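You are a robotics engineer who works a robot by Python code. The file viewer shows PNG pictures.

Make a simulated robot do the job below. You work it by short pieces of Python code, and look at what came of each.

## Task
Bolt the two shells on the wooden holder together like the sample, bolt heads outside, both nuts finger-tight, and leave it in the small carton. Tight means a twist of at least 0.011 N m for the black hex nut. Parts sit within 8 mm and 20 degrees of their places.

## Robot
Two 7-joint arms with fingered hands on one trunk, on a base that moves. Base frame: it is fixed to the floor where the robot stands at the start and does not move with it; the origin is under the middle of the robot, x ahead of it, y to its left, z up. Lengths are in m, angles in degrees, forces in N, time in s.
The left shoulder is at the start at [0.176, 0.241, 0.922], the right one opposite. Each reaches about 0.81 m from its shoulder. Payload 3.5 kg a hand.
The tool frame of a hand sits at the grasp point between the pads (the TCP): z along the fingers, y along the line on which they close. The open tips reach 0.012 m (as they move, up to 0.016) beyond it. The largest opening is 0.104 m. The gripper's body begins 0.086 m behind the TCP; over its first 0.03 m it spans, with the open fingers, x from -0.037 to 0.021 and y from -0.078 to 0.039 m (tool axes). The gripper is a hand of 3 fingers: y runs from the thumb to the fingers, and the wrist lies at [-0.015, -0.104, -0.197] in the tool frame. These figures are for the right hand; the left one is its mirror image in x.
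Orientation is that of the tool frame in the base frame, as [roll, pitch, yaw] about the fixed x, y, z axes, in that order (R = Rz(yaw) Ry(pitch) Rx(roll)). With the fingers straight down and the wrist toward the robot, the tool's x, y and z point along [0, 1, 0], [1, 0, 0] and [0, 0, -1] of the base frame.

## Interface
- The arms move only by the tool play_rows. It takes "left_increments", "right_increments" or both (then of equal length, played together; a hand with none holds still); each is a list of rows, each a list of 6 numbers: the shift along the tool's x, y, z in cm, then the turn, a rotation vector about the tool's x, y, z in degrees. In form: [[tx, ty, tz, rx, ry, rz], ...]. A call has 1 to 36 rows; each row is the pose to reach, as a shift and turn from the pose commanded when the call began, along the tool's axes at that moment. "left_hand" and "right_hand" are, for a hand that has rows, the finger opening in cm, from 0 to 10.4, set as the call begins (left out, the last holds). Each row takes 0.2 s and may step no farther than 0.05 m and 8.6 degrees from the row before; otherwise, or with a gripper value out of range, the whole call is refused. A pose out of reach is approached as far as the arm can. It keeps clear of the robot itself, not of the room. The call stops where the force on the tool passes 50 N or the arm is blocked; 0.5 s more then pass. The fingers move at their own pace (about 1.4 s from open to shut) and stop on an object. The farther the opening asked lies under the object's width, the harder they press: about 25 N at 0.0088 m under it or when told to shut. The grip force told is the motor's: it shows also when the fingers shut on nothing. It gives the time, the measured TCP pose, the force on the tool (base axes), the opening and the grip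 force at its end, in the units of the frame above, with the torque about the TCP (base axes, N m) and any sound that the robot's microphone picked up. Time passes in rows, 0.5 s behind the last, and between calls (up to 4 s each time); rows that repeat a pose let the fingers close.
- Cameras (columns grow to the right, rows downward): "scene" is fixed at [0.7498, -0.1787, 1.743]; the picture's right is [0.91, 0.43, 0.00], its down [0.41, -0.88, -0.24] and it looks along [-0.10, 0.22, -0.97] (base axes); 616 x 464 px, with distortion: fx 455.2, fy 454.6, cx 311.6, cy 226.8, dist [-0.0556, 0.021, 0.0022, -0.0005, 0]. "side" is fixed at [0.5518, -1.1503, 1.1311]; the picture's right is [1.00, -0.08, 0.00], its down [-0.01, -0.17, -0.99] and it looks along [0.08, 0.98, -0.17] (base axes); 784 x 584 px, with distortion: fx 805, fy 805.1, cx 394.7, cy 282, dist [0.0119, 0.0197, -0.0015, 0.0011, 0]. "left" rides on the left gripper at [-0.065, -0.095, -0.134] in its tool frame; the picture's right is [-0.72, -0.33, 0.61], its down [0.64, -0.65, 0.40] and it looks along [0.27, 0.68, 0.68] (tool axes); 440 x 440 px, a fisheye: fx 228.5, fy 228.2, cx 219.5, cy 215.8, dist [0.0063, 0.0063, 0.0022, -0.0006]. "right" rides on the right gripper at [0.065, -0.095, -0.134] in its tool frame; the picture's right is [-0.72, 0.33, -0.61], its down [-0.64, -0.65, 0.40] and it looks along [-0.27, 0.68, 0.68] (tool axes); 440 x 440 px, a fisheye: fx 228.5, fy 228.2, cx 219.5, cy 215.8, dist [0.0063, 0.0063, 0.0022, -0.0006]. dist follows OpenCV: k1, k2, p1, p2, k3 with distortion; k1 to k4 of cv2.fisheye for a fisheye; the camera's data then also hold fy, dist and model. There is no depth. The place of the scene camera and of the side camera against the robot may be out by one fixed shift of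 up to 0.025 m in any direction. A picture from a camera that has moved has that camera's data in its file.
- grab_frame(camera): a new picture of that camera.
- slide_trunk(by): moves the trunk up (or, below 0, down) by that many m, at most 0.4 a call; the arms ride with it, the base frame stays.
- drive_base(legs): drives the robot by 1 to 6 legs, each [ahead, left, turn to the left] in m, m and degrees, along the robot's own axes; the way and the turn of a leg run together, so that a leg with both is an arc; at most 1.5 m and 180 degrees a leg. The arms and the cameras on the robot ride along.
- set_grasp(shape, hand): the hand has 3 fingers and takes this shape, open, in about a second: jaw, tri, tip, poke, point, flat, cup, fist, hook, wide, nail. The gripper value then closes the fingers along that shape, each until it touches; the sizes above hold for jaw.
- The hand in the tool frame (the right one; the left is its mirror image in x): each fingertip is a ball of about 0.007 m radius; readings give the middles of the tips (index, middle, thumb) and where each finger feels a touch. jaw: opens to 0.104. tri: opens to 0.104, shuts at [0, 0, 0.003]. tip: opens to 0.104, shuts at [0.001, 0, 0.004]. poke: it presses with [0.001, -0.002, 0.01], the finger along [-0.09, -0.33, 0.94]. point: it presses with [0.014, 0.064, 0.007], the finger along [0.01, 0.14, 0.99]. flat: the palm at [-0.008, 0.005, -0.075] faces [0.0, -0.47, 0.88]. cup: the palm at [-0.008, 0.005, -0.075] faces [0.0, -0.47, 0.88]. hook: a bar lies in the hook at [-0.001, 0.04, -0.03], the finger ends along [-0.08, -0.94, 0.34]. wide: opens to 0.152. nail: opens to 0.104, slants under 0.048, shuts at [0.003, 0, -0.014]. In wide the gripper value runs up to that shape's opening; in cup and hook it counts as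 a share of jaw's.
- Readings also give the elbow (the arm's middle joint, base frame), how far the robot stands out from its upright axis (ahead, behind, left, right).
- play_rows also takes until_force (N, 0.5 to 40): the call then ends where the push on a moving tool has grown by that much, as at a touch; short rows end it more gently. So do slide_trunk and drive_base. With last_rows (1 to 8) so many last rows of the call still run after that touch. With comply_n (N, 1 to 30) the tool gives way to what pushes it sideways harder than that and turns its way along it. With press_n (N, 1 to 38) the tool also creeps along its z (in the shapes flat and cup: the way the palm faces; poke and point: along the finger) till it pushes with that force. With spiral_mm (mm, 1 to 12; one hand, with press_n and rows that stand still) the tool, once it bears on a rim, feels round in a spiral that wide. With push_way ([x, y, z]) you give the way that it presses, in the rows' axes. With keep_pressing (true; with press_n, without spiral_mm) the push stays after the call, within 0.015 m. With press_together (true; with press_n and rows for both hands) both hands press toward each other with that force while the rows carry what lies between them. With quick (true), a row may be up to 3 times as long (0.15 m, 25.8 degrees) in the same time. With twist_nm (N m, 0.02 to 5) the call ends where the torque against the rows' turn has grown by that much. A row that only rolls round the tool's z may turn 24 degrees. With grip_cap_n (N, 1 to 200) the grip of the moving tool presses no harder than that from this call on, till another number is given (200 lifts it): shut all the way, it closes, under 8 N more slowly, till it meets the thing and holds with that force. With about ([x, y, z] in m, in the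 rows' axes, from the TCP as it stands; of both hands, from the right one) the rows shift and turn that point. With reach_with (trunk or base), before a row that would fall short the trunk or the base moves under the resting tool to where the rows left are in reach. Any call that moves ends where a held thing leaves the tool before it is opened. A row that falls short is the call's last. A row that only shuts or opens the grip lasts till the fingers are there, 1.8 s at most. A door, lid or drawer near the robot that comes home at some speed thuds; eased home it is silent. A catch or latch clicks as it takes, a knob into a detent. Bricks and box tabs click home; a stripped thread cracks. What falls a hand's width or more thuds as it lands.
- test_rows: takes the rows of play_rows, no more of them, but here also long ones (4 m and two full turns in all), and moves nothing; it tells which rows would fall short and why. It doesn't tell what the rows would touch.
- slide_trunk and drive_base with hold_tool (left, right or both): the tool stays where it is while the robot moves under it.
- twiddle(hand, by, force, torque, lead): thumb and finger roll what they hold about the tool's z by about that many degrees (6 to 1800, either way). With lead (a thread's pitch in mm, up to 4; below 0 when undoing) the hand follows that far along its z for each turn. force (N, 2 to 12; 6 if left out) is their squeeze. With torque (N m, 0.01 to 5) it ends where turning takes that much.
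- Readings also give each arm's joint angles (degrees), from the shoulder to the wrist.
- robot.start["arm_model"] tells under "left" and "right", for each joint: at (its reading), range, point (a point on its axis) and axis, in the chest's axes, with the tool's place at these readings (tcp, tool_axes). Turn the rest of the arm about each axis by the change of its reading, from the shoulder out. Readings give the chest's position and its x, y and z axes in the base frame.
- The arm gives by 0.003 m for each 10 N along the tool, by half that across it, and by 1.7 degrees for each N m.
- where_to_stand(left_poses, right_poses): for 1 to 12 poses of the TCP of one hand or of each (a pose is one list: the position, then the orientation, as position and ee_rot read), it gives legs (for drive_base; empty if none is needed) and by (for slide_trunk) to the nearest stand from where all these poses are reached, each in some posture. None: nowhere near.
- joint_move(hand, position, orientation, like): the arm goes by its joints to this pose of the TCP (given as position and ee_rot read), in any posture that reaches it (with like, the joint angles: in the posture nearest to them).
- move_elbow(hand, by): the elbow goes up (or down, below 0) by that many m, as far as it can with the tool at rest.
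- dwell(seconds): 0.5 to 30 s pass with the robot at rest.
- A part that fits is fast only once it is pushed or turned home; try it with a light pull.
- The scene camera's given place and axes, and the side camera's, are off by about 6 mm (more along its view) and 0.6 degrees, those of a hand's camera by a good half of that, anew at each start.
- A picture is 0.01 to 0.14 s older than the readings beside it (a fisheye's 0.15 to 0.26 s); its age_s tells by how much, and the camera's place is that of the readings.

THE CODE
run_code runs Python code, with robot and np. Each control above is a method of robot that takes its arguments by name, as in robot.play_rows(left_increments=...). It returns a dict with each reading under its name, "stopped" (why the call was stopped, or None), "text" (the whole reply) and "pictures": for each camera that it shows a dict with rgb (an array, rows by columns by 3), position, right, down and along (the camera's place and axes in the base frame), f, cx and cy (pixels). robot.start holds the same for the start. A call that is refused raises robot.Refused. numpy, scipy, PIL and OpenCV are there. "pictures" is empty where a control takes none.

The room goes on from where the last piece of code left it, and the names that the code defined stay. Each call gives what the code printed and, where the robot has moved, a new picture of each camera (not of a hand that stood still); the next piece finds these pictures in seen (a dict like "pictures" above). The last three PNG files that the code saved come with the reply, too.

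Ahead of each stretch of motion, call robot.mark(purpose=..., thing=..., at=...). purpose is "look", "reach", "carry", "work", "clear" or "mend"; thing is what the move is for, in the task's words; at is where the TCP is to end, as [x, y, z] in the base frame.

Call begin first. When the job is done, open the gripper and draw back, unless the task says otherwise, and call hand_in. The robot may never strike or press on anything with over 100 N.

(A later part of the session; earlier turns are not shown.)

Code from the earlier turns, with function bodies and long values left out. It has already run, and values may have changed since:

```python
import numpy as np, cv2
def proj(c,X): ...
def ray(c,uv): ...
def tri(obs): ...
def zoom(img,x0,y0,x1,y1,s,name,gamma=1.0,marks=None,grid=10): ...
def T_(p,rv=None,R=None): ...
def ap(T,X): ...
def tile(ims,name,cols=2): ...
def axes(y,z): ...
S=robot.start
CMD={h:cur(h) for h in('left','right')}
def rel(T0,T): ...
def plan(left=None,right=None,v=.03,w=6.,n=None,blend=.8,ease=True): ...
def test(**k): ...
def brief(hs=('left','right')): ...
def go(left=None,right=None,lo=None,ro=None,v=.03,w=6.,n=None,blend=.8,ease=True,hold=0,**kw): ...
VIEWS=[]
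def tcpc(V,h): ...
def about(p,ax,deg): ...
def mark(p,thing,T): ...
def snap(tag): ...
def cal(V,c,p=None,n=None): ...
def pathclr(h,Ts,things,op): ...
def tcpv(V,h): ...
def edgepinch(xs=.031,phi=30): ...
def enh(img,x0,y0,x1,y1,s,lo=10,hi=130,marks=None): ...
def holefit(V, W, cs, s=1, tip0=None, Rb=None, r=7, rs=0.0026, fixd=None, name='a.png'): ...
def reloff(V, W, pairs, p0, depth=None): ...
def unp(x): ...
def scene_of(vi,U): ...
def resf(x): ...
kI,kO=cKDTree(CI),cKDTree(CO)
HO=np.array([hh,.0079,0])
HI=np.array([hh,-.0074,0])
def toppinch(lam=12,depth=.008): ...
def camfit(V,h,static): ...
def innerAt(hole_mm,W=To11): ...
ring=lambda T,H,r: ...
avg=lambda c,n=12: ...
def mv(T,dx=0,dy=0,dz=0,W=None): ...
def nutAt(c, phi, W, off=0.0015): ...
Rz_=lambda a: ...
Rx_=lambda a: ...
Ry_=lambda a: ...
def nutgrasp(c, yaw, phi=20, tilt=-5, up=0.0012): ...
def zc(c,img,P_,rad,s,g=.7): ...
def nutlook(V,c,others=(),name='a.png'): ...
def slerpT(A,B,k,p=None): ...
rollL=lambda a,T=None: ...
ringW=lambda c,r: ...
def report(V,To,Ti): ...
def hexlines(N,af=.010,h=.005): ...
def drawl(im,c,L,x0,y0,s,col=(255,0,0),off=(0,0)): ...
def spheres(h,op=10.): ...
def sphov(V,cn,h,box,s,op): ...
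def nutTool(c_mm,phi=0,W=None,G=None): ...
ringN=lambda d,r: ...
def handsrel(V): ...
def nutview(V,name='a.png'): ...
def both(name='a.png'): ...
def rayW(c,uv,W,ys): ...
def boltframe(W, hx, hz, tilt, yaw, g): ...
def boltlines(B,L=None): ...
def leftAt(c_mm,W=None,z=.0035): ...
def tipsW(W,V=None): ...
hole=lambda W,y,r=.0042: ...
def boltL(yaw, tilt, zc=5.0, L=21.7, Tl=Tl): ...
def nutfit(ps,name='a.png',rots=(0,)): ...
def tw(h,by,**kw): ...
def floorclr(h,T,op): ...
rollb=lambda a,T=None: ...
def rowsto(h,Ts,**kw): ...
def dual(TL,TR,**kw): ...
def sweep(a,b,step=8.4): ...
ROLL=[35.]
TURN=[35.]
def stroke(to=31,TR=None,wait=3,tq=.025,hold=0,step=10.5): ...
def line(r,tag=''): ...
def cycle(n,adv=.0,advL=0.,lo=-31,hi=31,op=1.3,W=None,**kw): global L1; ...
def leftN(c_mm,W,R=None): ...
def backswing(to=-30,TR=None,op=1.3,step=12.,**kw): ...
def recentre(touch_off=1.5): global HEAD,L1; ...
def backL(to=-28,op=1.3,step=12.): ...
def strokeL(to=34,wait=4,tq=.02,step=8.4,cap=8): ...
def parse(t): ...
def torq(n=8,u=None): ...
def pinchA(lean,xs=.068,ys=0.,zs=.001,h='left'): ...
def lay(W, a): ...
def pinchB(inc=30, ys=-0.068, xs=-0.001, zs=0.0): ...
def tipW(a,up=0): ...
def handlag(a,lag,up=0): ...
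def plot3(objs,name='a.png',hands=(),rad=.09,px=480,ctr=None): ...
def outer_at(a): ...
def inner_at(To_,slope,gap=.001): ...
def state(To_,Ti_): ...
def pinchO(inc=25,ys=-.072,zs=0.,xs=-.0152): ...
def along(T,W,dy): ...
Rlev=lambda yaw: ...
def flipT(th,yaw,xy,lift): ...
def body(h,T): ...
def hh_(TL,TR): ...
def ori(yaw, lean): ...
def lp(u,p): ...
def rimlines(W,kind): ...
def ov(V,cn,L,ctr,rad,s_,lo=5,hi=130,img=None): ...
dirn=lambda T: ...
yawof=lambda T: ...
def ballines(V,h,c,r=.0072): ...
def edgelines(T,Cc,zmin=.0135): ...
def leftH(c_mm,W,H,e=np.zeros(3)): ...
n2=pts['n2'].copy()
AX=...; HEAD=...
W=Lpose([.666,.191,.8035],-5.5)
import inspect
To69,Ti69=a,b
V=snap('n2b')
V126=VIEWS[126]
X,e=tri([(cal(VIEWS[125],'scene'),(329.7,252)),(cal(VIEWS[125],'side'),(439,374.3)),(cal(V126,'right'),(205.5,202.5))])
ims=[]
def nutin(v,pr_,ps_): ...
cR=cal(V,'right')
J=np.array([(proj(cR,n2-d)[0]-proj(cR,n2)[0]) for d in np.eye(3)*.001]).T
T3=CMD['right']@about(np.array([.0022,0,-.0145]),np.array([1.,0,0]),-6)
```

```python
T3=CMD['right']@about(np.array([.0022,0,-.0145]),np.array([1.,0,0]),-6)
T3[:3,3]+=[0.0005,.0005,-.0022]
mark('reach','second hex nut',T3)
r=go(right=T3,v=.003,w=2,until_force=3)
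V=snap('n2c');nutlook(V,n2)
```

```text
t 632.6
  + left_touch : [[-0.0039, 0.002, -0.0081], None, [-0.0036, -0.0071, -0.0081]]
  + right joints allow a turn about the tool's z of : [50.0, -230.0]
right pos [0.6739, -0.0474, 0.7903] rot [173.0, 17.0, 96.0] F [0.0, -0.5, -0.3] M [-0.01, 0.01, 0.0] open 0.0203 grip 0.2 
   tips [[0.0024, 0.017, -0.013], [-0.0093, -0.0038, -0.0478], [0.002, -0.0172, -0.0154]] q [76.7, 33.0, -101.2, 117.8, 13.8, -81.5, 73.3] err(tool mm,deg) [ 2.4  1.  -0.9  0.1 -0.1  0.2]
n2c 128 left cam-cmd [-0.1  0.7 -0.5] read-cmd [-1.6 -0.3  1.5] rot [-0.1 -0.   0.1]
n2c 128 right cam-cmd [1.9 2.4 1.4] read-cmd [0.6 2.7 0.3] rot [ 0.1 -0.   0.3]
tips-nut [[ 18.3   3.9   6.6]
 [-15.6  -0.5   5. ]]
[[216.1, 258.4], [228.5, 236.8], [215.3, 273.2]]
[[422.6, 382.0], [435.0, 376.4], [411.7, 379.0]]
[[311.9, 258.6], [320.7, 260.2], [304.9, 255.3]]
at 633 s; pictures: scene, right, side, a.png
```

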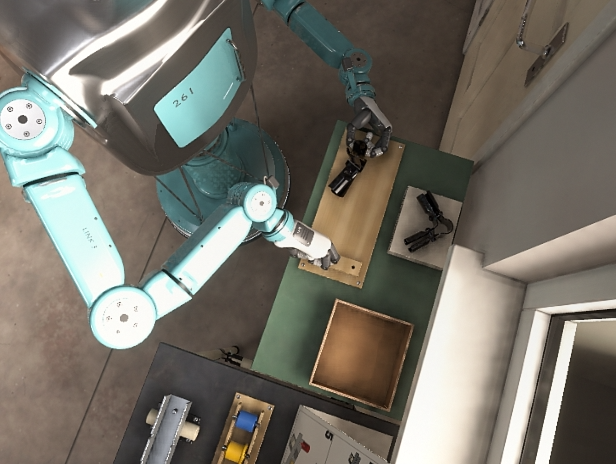

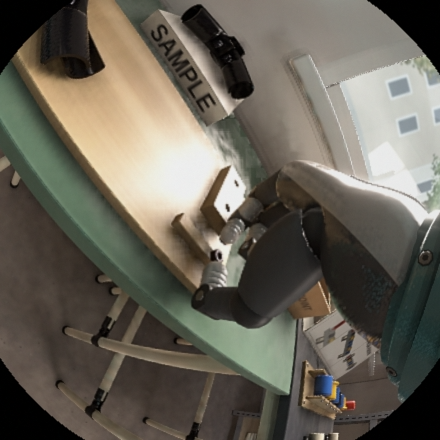

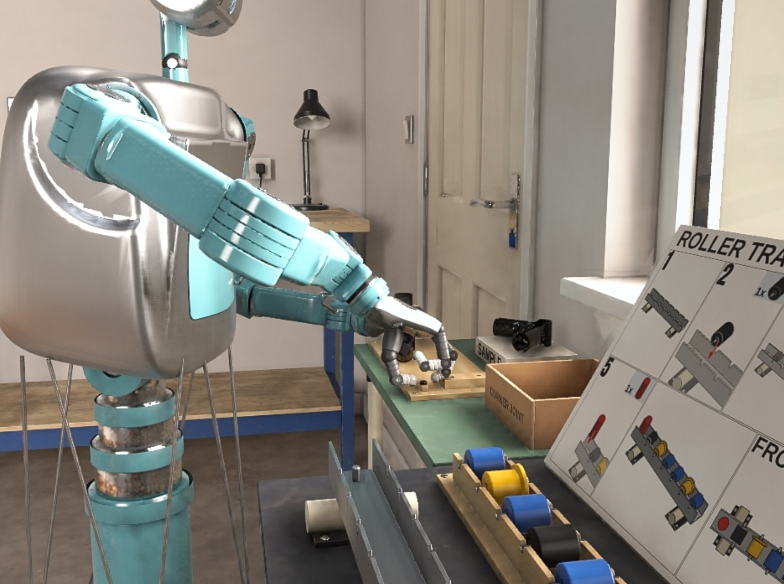

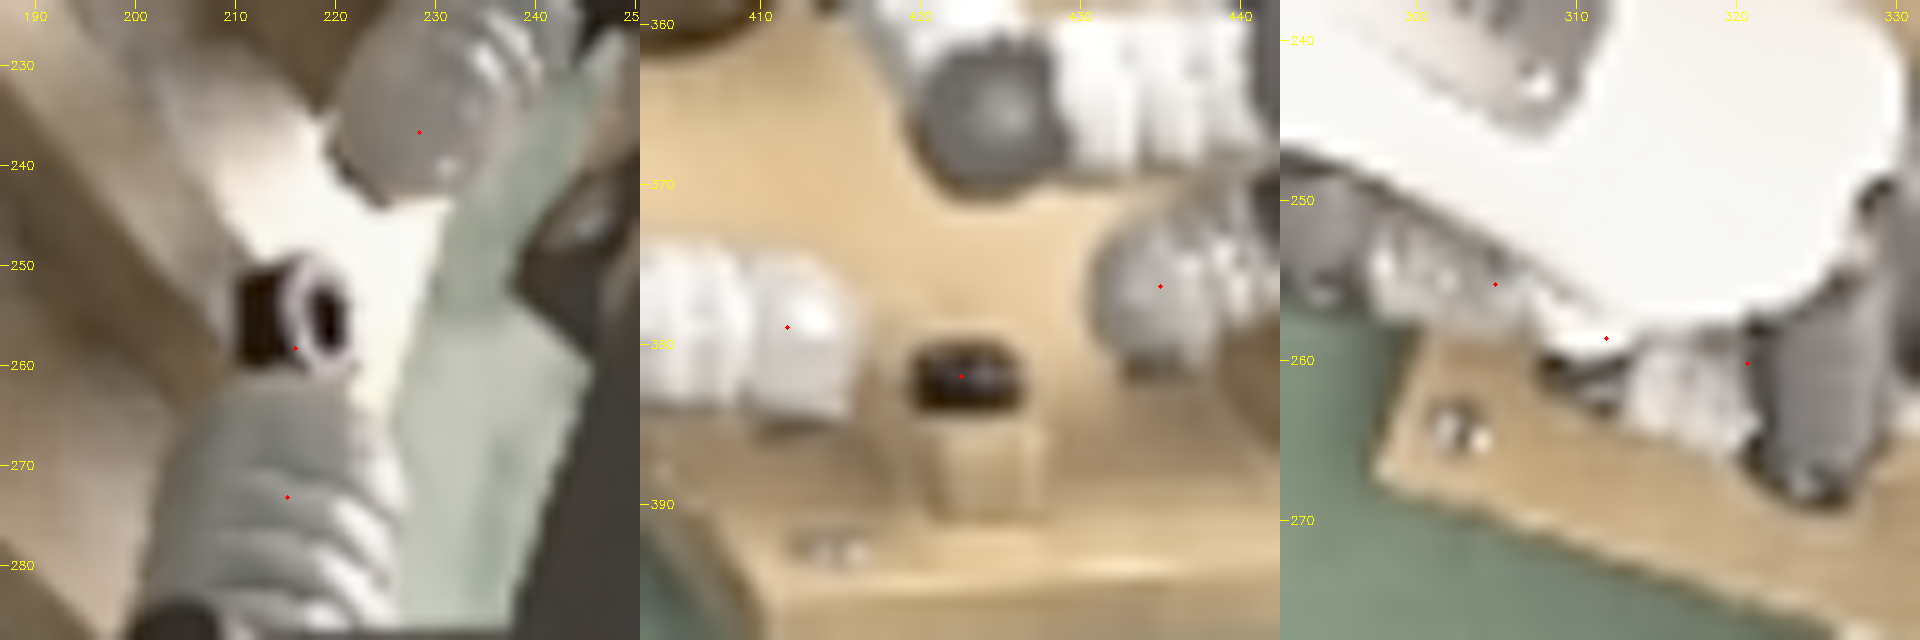

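```python
T4=CMD['right'].copy();T4[:3,3]+=[-.0006,-.0002,-.0007]
r=rowsto('right',[T4]*5,right_hand=0,grip_cap_n=7);line(r);brief(['right'])
V=snap('n2d');nutlook(V,n2)
```

```text
t 634.6
  + left_mean force : [0.35, 0.5, 0.24]
  + left_touch : [[-0.0039, 0.003, -0.0083], None, [-0.0034, -0.0072, -0.0083]]
  + right_mean force : [0.05, 0.11, 1.42]
  + right_touch : [[0.0011, 0.0038, -0.0092], None, [0.0013, -0.007, -0.0085]]
  + right joints allow a turn about the tool's z of : [50.0, -230.0]
 634.6 FL [0.35, 0.5, 0.24] FR [0.05, 0.11, 1.42] g 8.0 7.2 L [[-4, 3, -8], None, [-3, -7, -8]] R [[1, 4, -9], None, [1, -7, -8]]
right pos [0.6738, -0.0494, 0.7906] rot [173.0, 17.0, 96.0] F [-0.1, 0.2, 0.8] M [-0.02, 0.02, 0.02] open 0.0054 grip 7.2 
   tips [[0.0044, 0.0075, -0.0142], [-0.008, -0.0021, -0.057], [0.003, -0.0131, -0.015]] q [76.8, 33.0, -101.2, 117.8, 13.8, -81.5, 73.3] err(tool mm,deg) [ 0.4  1.4 -1.3  0.1 -0.1  0.2]
n2d 129 left cam-cmd [-0.1  0.7 -0.6] read-cmd [-1.6 -0.3  1.5] rot [-0.1 -0.   0.1]
n2d 129 right cam-cmd [2.7 2.8 2.6] read-cmd [1.1 0.9 1.3] rot [ 0.  -0.   0.3]
tips-nut [[  8.7   5.    6.6]
 [-11.5   1.1   5.3]]
[[215.5, 258.7], [223.6, 243.9], [215.9, 267.6]]
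[[422.6, 382.0], [428.3, 376.4], [414.5, 378.4]]
[[311.9, 258.6], [316.7, 257.8], [307.1, 255.4]]
at 635 s; pictures: scene, right, side, a.png
```

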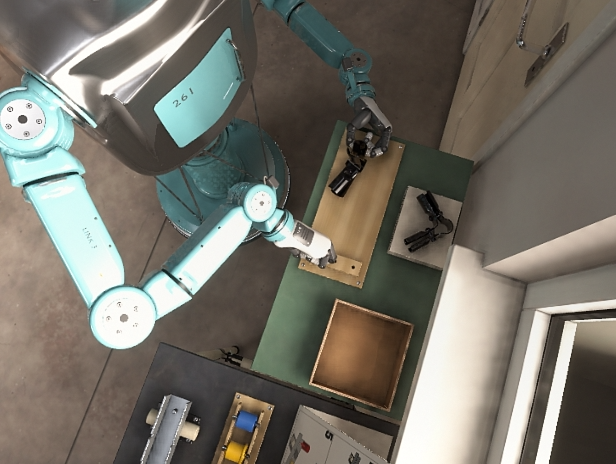

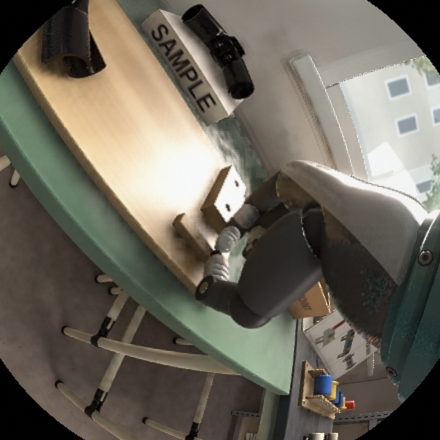

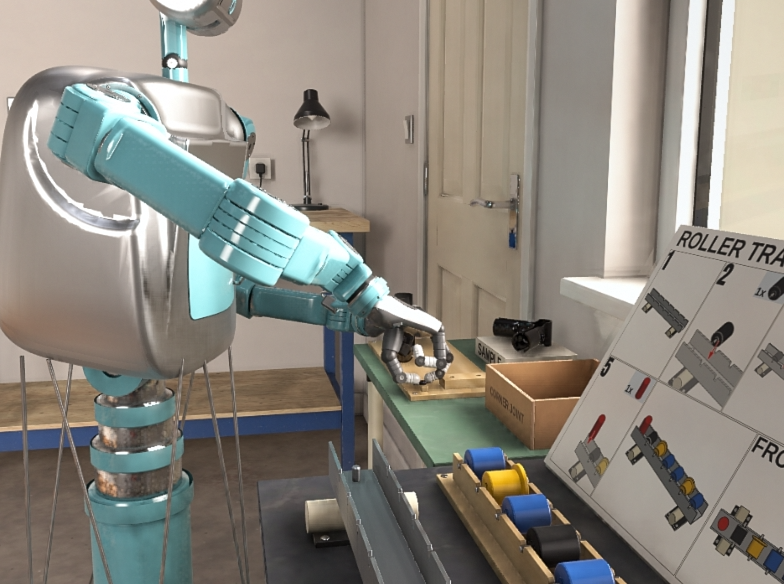

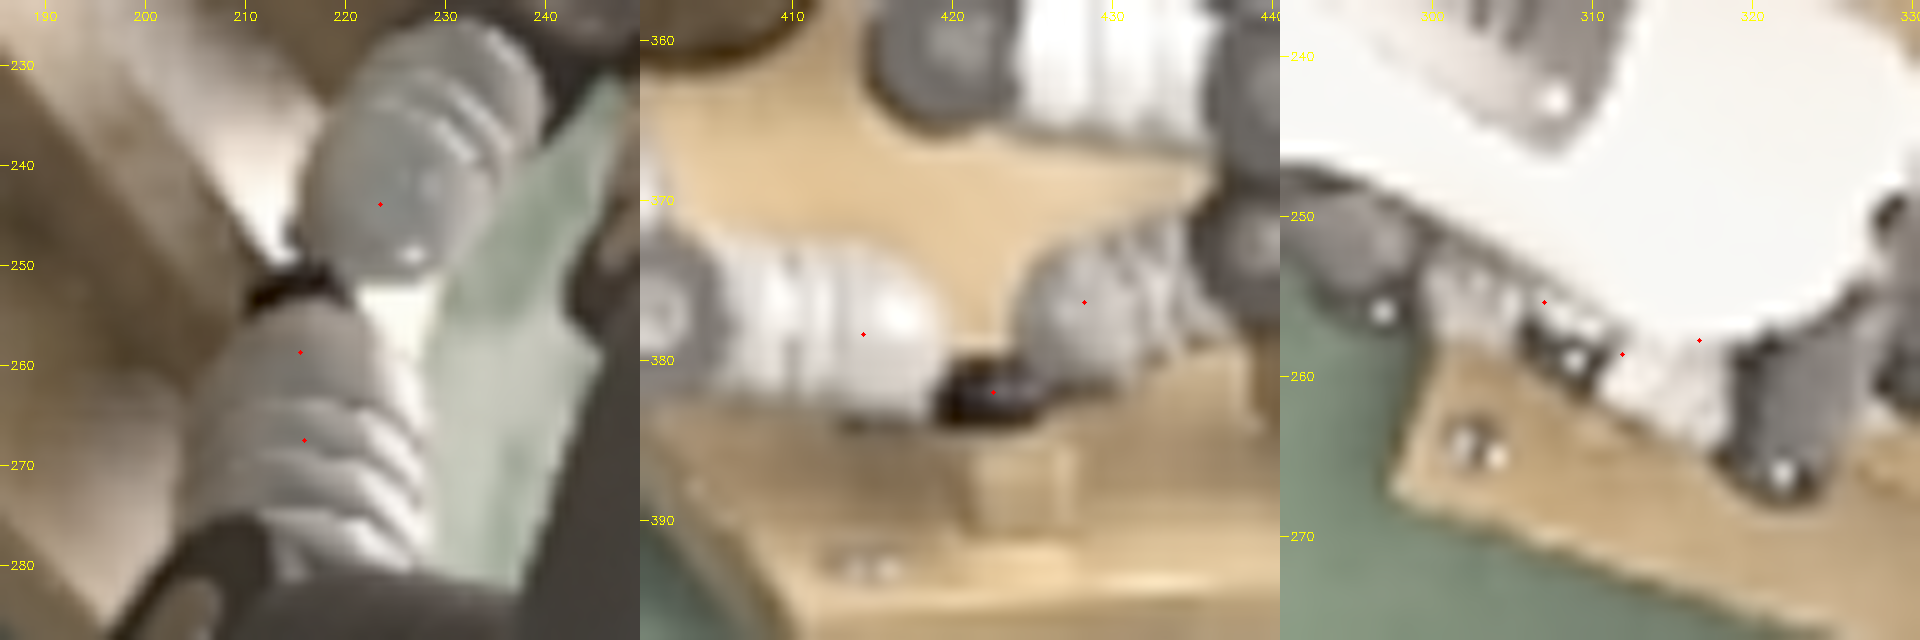

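```python
T5=CMD['right'].copy();T5[2,3]+=.022
mark('carry','second hex nut',T5)
T0=CMD['right'].copy()
r=rowsto('right',[slerpT(T0,T5,u) for u in(.04,.1,.18)]);line(r)
tr=r.get('right_touch')
if tr and tr[0] and tr[2] and r['right_opening']>.002:
    r=rowsto('right',[slerpT(T0,T5,u) for u in(.35,.6,.85,1)]);line(r)
brief(['right'])
V=snap('n2e');nutlook(V,ap(tcpc(V,'right'),np.array([.003,-.0025,-.007])))
```

```text
t 635.4
  + left_touch : [[-0.0041, 0.0027, -0.0077], None, [-0.0041, -0.0071, -0.0079]]
  + right_touch : [[-0.0006, 0.0028, -0.009], None, [-0.0001, -0.0069, -0.0082]]
  + right joints allow a turn about the tool's z of : [100.0, -230.0]
 635.4 FL [-0.8, 0.9, -0.6] FR [-1.3, 0.0, 0.0] g 7.8 7.0 L [[-4, 3, -8], None, [-4, -7, -8]] R [[-1, 3, -9], None, [0, -7, -8]]
t 636.5
  + left_touch : [[-0.0042, 0.0029, -0.0073], None, [-0.0041, -0.0072, -0.0079]]
  + right_touch : [[-0.0002, 0.0035, -0.0076], None, [-0.0003, -0.0072, -0.0078]]
  + right joints allow a turn about the tool's z of : [40.0, -230.0]
 636.5 FL [-0.4, 0.2, -0.4] FR [-0.5, -0.2, -0.7] g 7.9 6.7 L [[-4, 3, -7], None, [-4, -7, -8]] R [[0, 4, -8], None, [0, -7, -8]]
right pos [0.6751, -0.0489, 0.8117] rot [173.0, 17.0, 95.9] F [-0.5, -0.2, -0.7] M [0.0, 0.02, 0.04] open 0.0051 grip 6.7 
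   tips [[0.0044, 0.0075, -0.0142], [-0.0085, -0.0017, -0.0588], [0.0018, -0.0132, -0.015]] q [78.4, 33.8, -99.4, 120.3, 16.4, -83.3, 71.9] err(tool mm,deg) [ 1.   2.6 -0.4  0.1 -0.1  0.3]
n2e 130 left cam-cmd [ 0.   0.6 -0.5] read-cmd [-1.5 -0.3  1.5] rot [-0.1 -0.   0.1]
n2e 130 right cam-cmd [1.8 0.9 1.1] read-cmd [2.4 1.4 0.4] rot [-0.  -0.1  0.2]
tips-nut [[  8.6   4.7   7.6]
 [-11.6  -0.4   6.7]]
[[214.2, 258.6], [223.6, 243.9], [217.2, 268.7]]
[[422.2, 369.1], [427.8, 362.9], [414.1, 364.8]]
[[311.2, 257.6], [316.0, 256.7], [305.9, 254.8]]
at 637 s; pictures: scene, right, side, a.png
```

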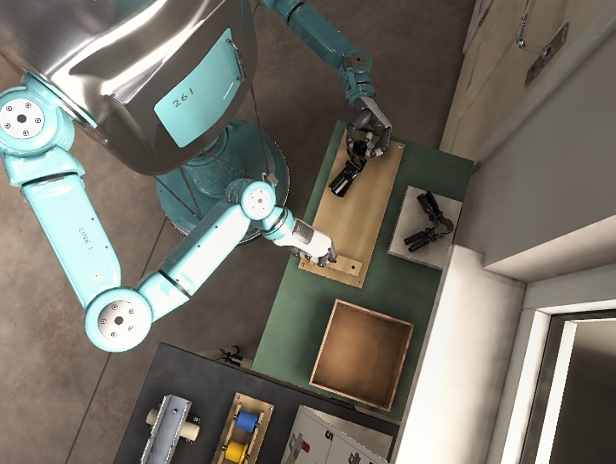

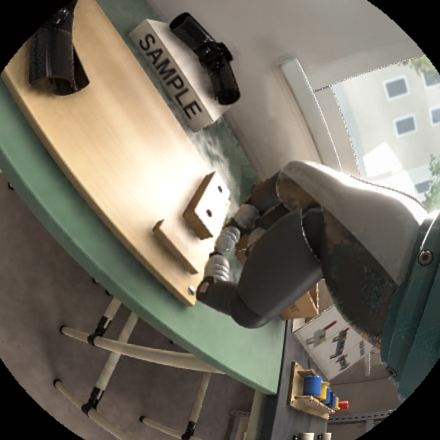

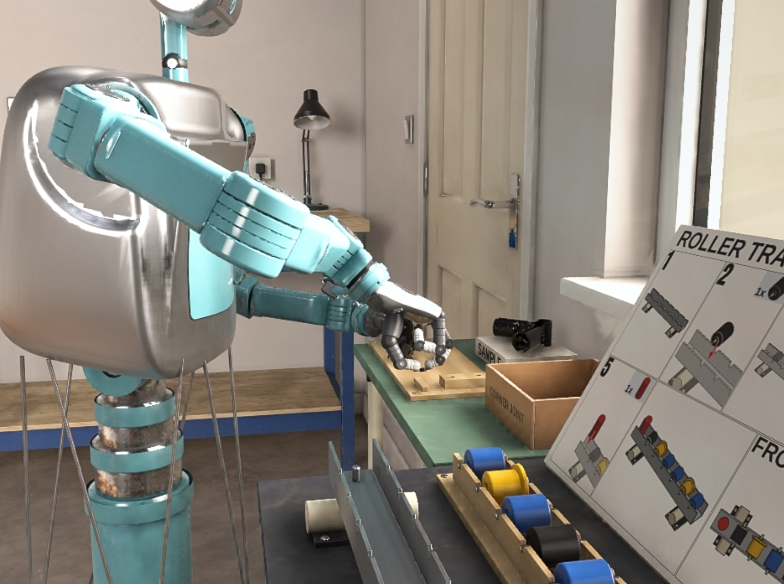

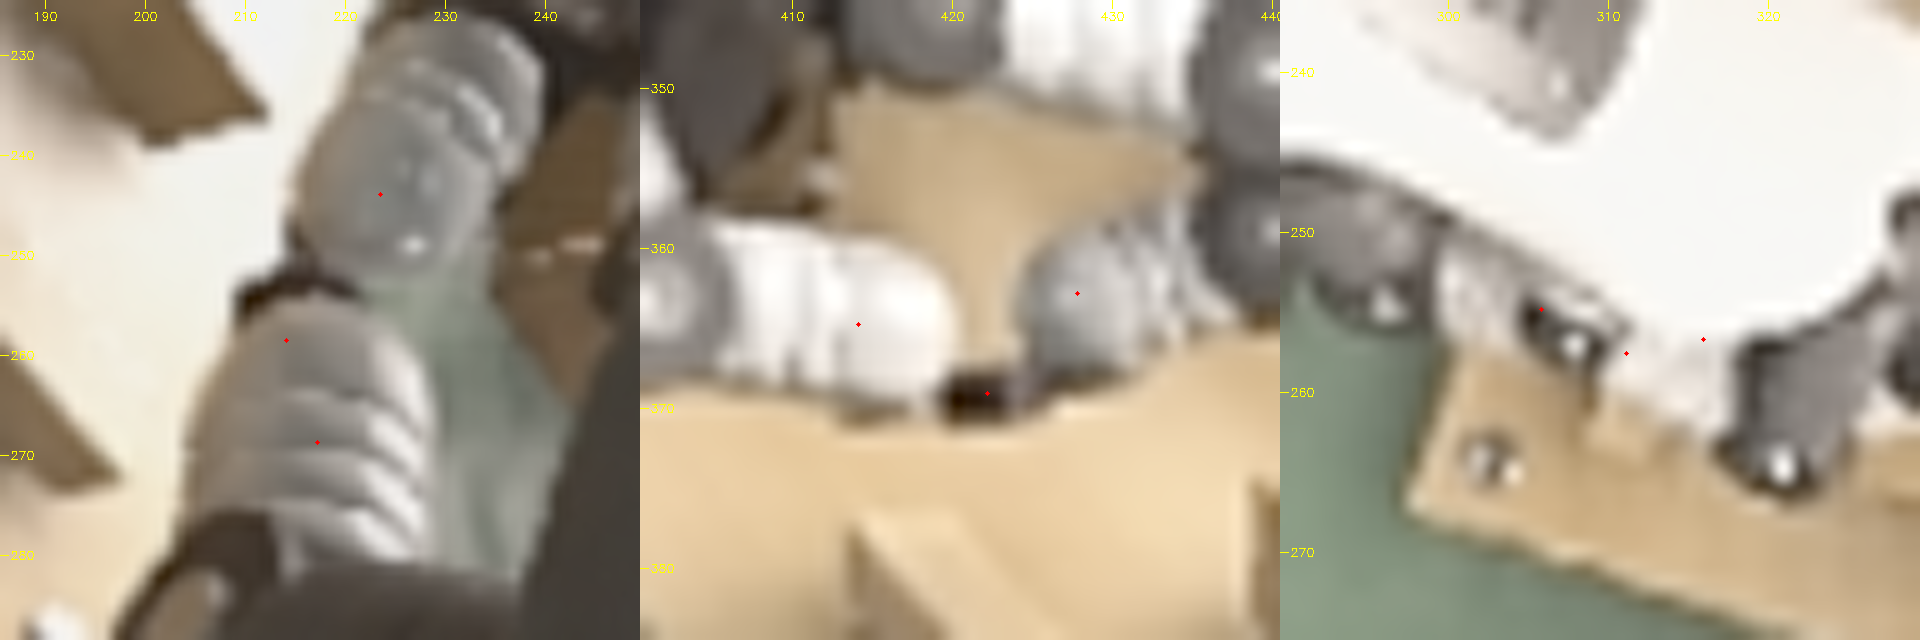

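```python
imR=avg('right',8);imS=avg('side',8);imL=avg('left',8)
tile([zoom(imR,200,238,232,270,20,None,.7),zoom(imS,410,355,436,381,24,None,.7),zoom(cal(VIEWS[45],'right')['rgb'],200,238,232,270,20,None,.7),zoom(imL,270,290,330,350,10,None,.7)],'a.png',2)
```

```text
at 637 s; pictures: a.png
```

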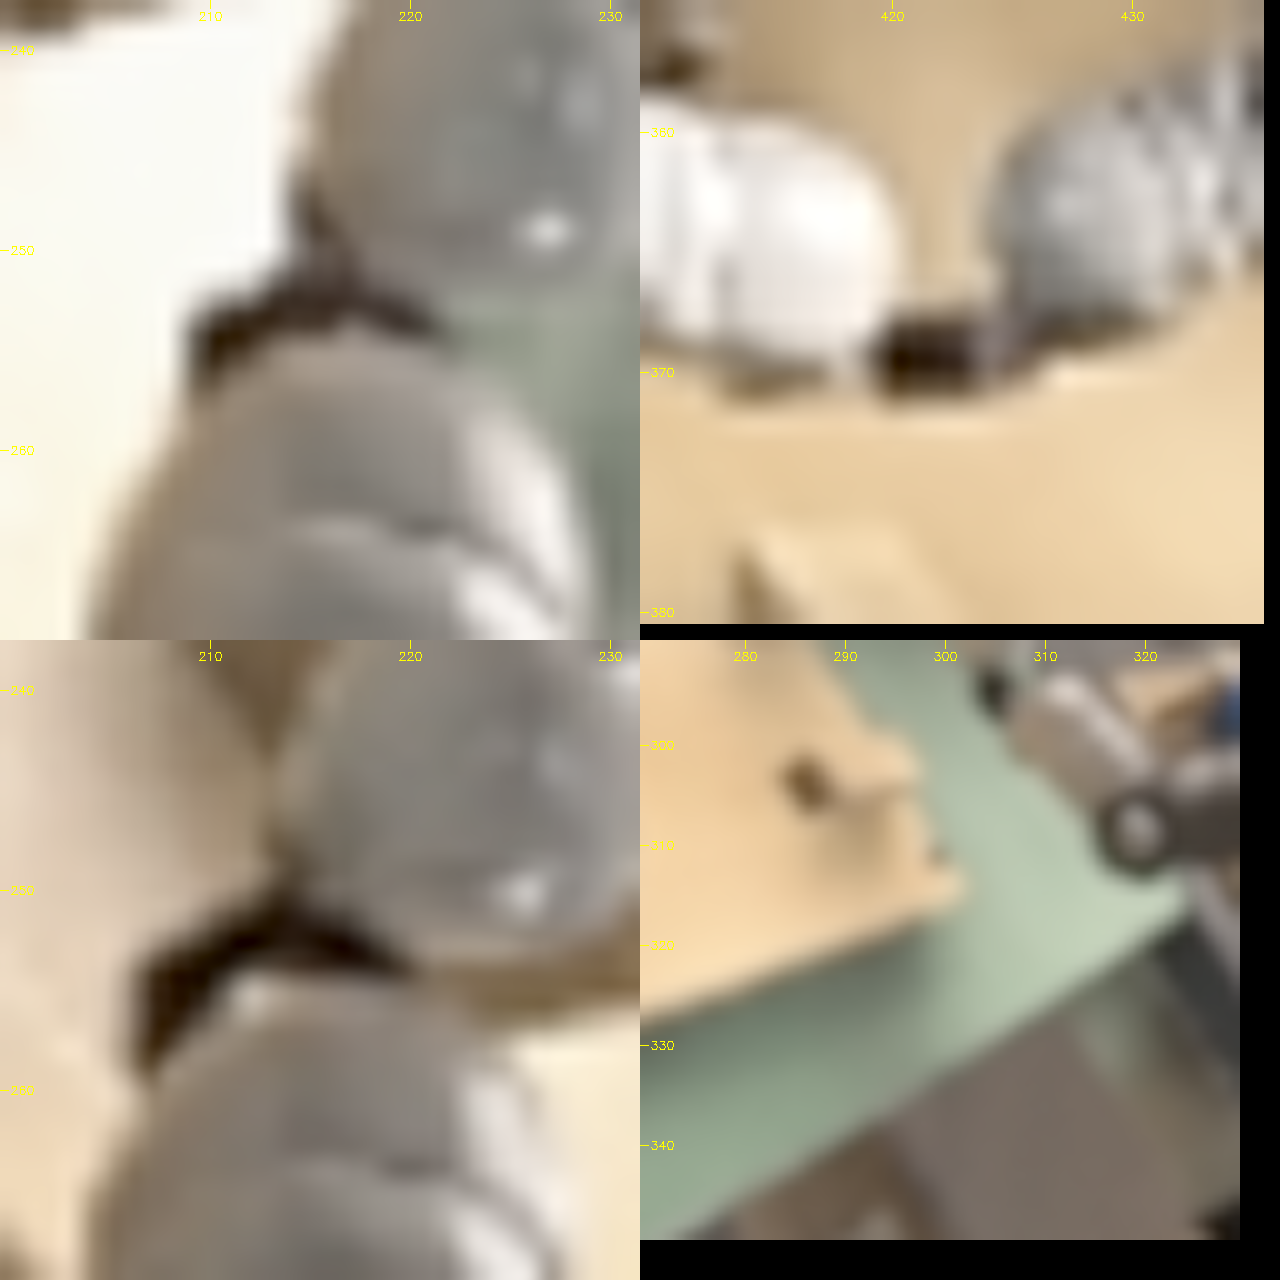

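```python
Tt=tcpc(V,'right');cR=cal(V,'right');cS=cal(V,'side')
ims=[]
for g in (T_([.001,-.0019,-.0073],R=Rx_(0)),T_([.002,-.0019,-.0080],R=Rx_(0)),T_([.001,-.0019,-.0073],R=Ry_(12))):
    L=hexlines(Tt@g)
    ims.append(drawl(zoom(imR,200,238,232,270,16,None,.7),cR,L,200,238,16))
for g in (T_([.001,-.0019,-.0073],R=Rx_(0)),T_([.002,-.0019,-.0080],R=Rx_(0))):
    ims.append(drawl(zoom(imS,410,355,436,381,20,None,.7),cS,hexlines(Tt@g),410,355,20))
v=VIEWS[45];ims.append(drawl(zoom(cal(v,'right')['rgb'],200,238,232,270,16,None,.7),cal(v,'right'),hexlines(tcpc(v,'right')@T_([.0033,-.0027,-.0071],R=Rx_(-10))),200,238,16))
tile(ims,'a.png',3)
```

```text
at 637 s; pictures: a.png
```

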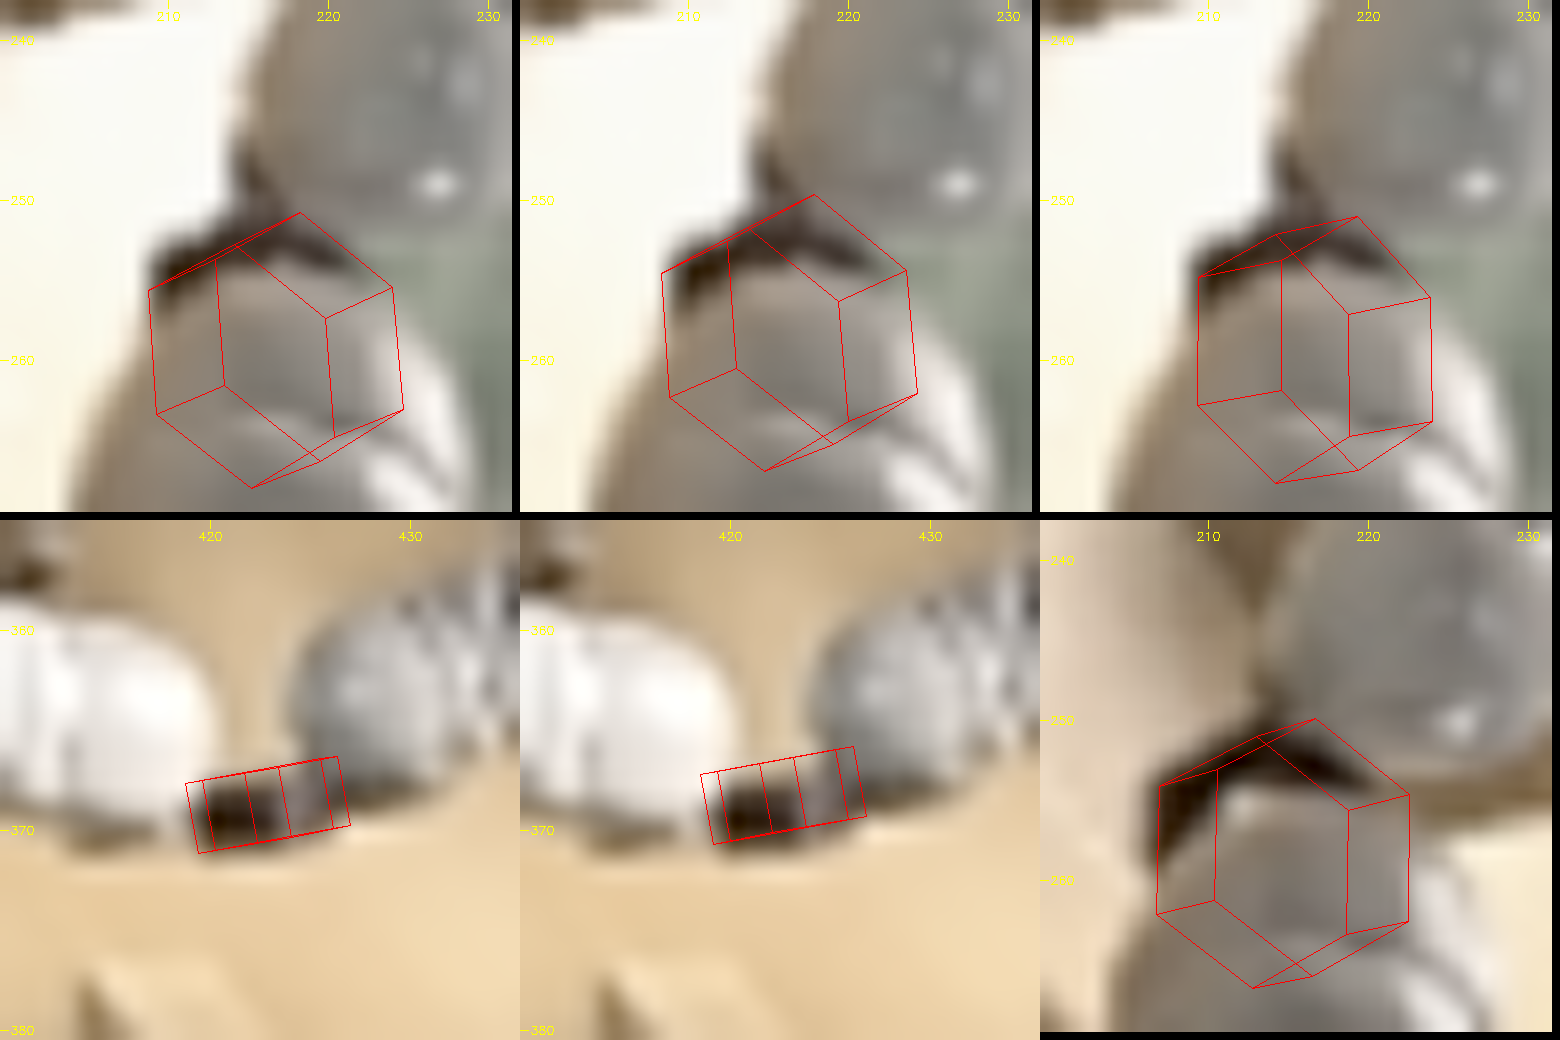

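```python
G2=T_([.0014,-.0018,-.0074],R=Rx_(4)@Ry_(4))
v=VIEWS[125];Wi=np.linalg.inv(W)
X,e=tri([(cal(v,'right'),(168,272)),(cal(v,'side'),(404.3,326))]);print('tip highlight',(ap(Wi,X)*1000).round(1),e)
X,e=tri([(cal(v,'right'),(155.3,286)),(cal(v,'side'),(402.8,335.8))]);print('bolt1 end',(ap(Wi,X)*1000).round(1),e);B1END=X
print('outer hole',(ap(Wi@To69,HO)*1000).round(1),'inner hole',(ap(Wi@Ti69,HI)*1000).round(1),'head',(ap(Wi@tcpv(v,'left'),HEAD)*1000).round(1))
print('inner hole1',(ap(Wi@Ti69,np.array([.0074,-.0287,0]))*1000).round(1))
def nutT(c_mm,phi=0,roll=0,yaw=0,G=None,W_=None):
    W_=W if W_ is None else W_;G=G2 if G is None else G
    R=W_[:3,:3]@Rx_(yaw)@axes([0,0,-1],[-np.sin(np.radians(phi)),np.cos(np.radians(phi)),0])@Rz_(roll)
    return T_(ap(W_,np.array(c_mm)/1000)-R@G[:3,3],R=R)
def parts(T,op,Ti_,b1):
    s=spheres('right',op);X=ap(T,s[:,:3]);Xi=ap(np.linalg.inv(Ti_),X)
    d=(kI.query(Xi)[0]-s[:,3])*1000;db=(np.linalg.norm(X-(b1-[0,0,.003]),axis=1)-s[:,3]-.004)*1000
    return [round(float(x),1) for x in(d[:24].min(),d[24:56].min(),d[56:80].min(),db.min())]
for y in(-17.5,-11):
  print('y',y)
  for phi in(4,8,12,16):
    print(phi,[parts(nutT([28,y,-1],phi,rl),5,Ti69,B1END) for rl in(-25,-12,0,12)])
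```

```text
tip highlight [ 29.2 -16.6  -1. ] [array([0.3, 0.1]), array([-0.2,  0.1])]
bolt1 end [ 16.3 -32.2   0.4] [array([-0.8, -0.4]), array([ 0.5, -0.2])]
outer hole [28.1  5.   1.4] inner hole [25.6 -7.4 -1.4] head [28.4 11.9 -0.9]
inner hole1 [  2.4 -26.6  -0.7]
y -17.5
4 [[3.7, 8.5, 7.1, 4.2], [4.9, 6.8, 5.0, 2.7], [5.1, 5.2, 3.4, 1.0], [5.5, 3.7, 1.9, -0.2]]
8 [[3.1, 8.3, 8.9, 4.5], [4.5, 6.5, 6.8, 3.9], [4.9, 4.8, 4.9, 2.3], [5.4, 3.3, 3.5, 1.1]]
12 [[2.5, 7.9, 10.7, 4.8], [4.1, 6.1, 8.4, 5.1], [4.7, 4.4, 6.5, 3.6], [5.3, 2.8, 5.2, 2.5]]
16 [[1.9, 7.6, 12.3, 5.2], [3.7, 5.7, 10.0, 6.4], [4.4, 4.0, 8.2, 4.9], [5.1, 2.2, 6.9, 3.9]]
y -11
4 [[-1.5, 3.7, 6.5, 2.1], [-1.4, 3.2, 4.8, -0.5], [-1.1, 1.2, 3.6, -2.8], [-0.8, -0.7, 2.0, -4.8]]
8 [[-2.2, 3.8, 8.8, 3.3], [-1.8, 2.8, 7.0, 0.7], [-1.4, 0.8, 5.6, -1.4], [-0.9, -1.3, 3.8, -3.2]]
12 [[-2.9, 3.9, 10.9, 4.6], [-2.2, 2.3, 9.0, 2.1], [-1.7, 0.3, 7.6, 0.0], [-1.0, -1.8, 5.7, -1.6]]
16 [[-3.6, 3.9, 13.0, 5.9], [-2.6, 1.9, 11.0, 3.5], [-1.9, -0.2, 9.4, 1.6], [-1.1, -2.3, 7.6, 0.1]]
at 637 s; pictures: none, as the robot has not moved
```

```python
TIP=np.array([28.8,-16.2,-.8])
A1=nutT([44,-58,-1],14,-15);A2=nutT([29.0,-26,-.8],6,-15)
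A0=slerpT(CMD['right'],A1,.55);A0[:3,3]=[.668,.045,.862]
Pn=plan(right=[A0,A1,A2],v=.028,w=7)['right'];print(len(Pn))
pathclr('right',Pn,[('O',kO,To69),('I',kI,Ti69)],5)
print([floorclr('right',T,5) for T in Pn]);print([parts(T,5,Ti69,B1END)[3] for T in Pn])
o=test(right=[A0,A1,A2],v=.028,w=7)
L1=CMD['left'].copy();ROLL[0]=0;TURN[0]=0;print(HEAD,AX)
print([floorclr('left',rollb(a),5) for a in(-34,-25,0,25,34)])
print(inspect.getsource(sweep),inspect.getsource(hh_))
o=robot.test_rows(left_increments=[rel(CMD['left'],rollb(a)) for a in(-8,-16,-24,-32,-24,-16,-8,0,8,16,24,33)]);print(o['text'])
```

```text
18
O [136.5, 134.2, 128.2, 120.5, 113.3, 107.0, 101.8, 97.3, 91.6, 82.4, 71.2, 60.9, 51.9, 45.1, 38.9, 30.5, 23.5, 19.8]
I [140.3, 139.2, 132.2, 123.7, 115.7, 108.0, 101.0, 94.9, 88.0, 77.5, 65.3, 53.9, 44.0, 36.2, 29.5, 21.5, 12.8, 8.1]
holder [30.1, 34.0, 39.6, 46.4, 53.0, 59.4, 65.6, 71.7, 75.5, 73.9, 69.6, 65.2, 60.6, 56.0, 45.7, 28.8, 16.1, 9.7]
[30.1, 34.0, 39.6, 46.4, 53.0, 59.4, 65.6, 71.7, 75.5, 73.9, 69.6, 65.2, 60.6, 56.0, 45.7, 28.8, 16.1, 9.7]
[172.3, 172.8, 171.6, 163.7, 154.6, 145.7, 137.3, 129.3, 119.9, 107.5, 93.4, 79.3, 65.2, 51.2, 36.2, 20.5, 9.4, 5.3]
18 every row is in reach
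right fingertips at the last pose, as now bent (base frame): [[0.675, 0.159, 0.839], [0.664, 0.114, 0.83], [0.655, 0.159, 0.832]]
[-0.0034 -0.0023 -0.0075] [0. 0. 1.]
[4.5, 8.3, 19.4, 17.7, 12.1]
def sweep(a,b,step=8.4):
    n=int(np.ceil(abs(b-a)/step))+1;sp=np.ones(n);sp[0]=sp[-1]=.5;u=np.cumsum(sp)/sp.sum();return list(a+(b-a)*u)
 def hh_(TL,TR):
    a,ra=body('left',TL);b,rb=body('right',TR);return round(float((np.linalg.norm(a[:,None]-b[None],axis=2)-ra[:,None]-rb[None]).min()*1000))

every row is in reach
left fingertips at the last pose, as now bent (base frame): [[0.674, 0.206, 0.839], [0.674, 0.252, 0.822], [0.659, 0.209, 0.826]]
at 637 s; pictures: scene, side
```

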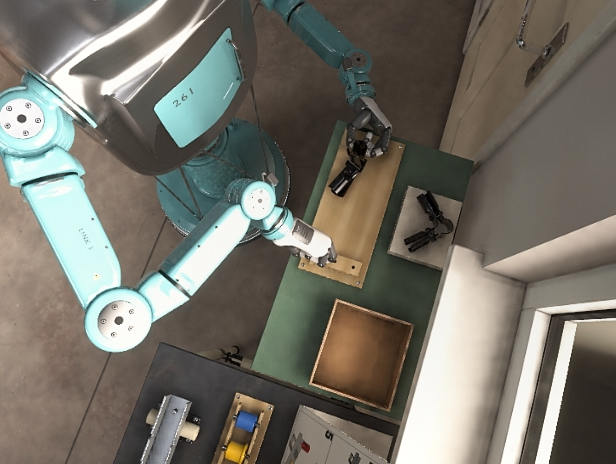

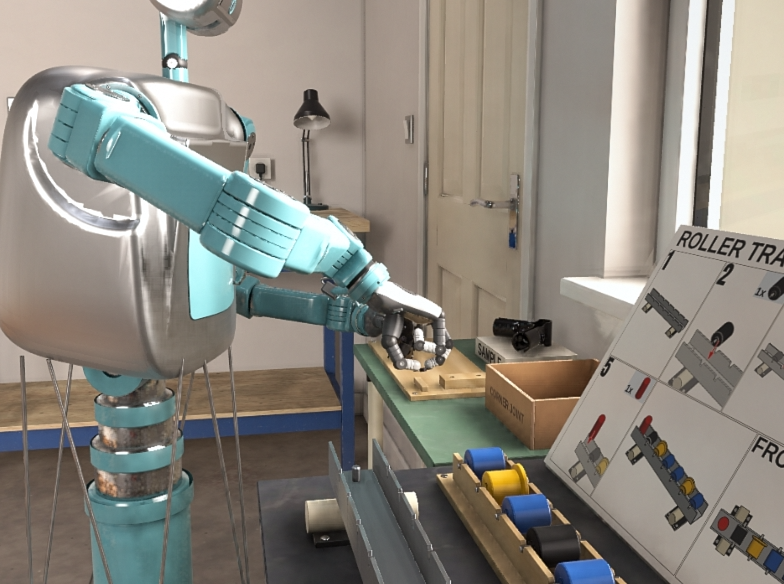

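```python
A1=nutT([44,-58,-1],14,-12);A2=nutT([29.5,-26,-.8],7,-12)
A0=slerpT(CMD['right'],A1,.55);A0[:3,3]=[.668,.045,.862]
Pn=plan(right=[A0,A1,A2],v=.028,w=7)['right']
Pn=Pn[:-1]+[slerpT(Pn[-2],Pn[-1],.65),Pn[-1]]
n=len(Pn);aa=np.interp(np.arange(1,n+1),[0,4,13,n],[0,0,-26,-26])
mark('carry','second hex nut',A2)
r=dual([rollb(a) for a in aa],Pn);ROLL[0]=-26;line(r);brief()
V=snap('pre2');both('a.png');tipsW(W,V)
print('nut',(ap(Wi@tcpc(V,'right'),G2[:3,3])*1000).round(1),'head',(ap(Wi@tcpc(V,'left'),HEAD)*1000).round(1))
```

```text
640.6 FL [0.4, 1.2, 1.0] FR [0.8, -1.2, 0.3] g 8.2 6.7 L [[-4, 3, -7], None, [-5, -7, -7]] R [[-1, 4, -7], None, [-1, -6, -8]]
left pos [0.666, 0.1943, 0.8286] rot [-90.2, 64.2, 178.5] F [0.4, 1.2, 1.0] M [0.01, 0.0, -0.03] open 0.0029 grip 8.2 
   tips [[-0.0039, 0.0088, -0.013], [0.0089, -0.0016, -0.0591], [-0.0044, -0.0117, -0.015]] q [-2.6, 44.0, -23.4, 114.6, 88.2, -13.7, 53.0] err(tool mm,deg) [-0.7 -1.5  0.  -0.4 -0.1  0.2]
right pos [0.6674, 0.172, 0.8326] rot [120.2, -76.3, 144.6] F [0.8, -1.2, 0.3] M [-0.01, -0.01, 0.04] open 0.0038 grip 6.7 
   tips [[0.0043, 0.0084, -0.0124], [-0.0085, -0.0017, -0.0588], [0.0021, -0.012, -0.0161]] q [30.2, 20.5, -61.6, 90.1, 4.6, 9.5, 99.1] err(tool mm,deg) [ 1.4  0.7 -0.2 -0.4  0.1  0.2]
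pre2 131 left cam-cmd [-0.9  0.5  1.2] read-cmd [-1.   0.   1.3] rot [-0.4  0.2  0.2]
pre2 131 right cam-cmd [3.2 1.1 1.2] read-cmd [ 0.4 -0.   1.5] rot [-0.5  0.   0.1]
left tips [[24.7, 17.5, -8.4], [34.1, 18.1, 9.9]] TCP [25.   3.8  0.3]
right tips [[36.2, -29.0, -13.1], [30.3, -33.3, 6.4]] TCP [ 28.9 -17.3  -5.9]
nut [ 30.7 -24.5  -3.8] head [29.1 11.2  1.4]
at 641 s; pictures: scene, right, left, side, a.png
```

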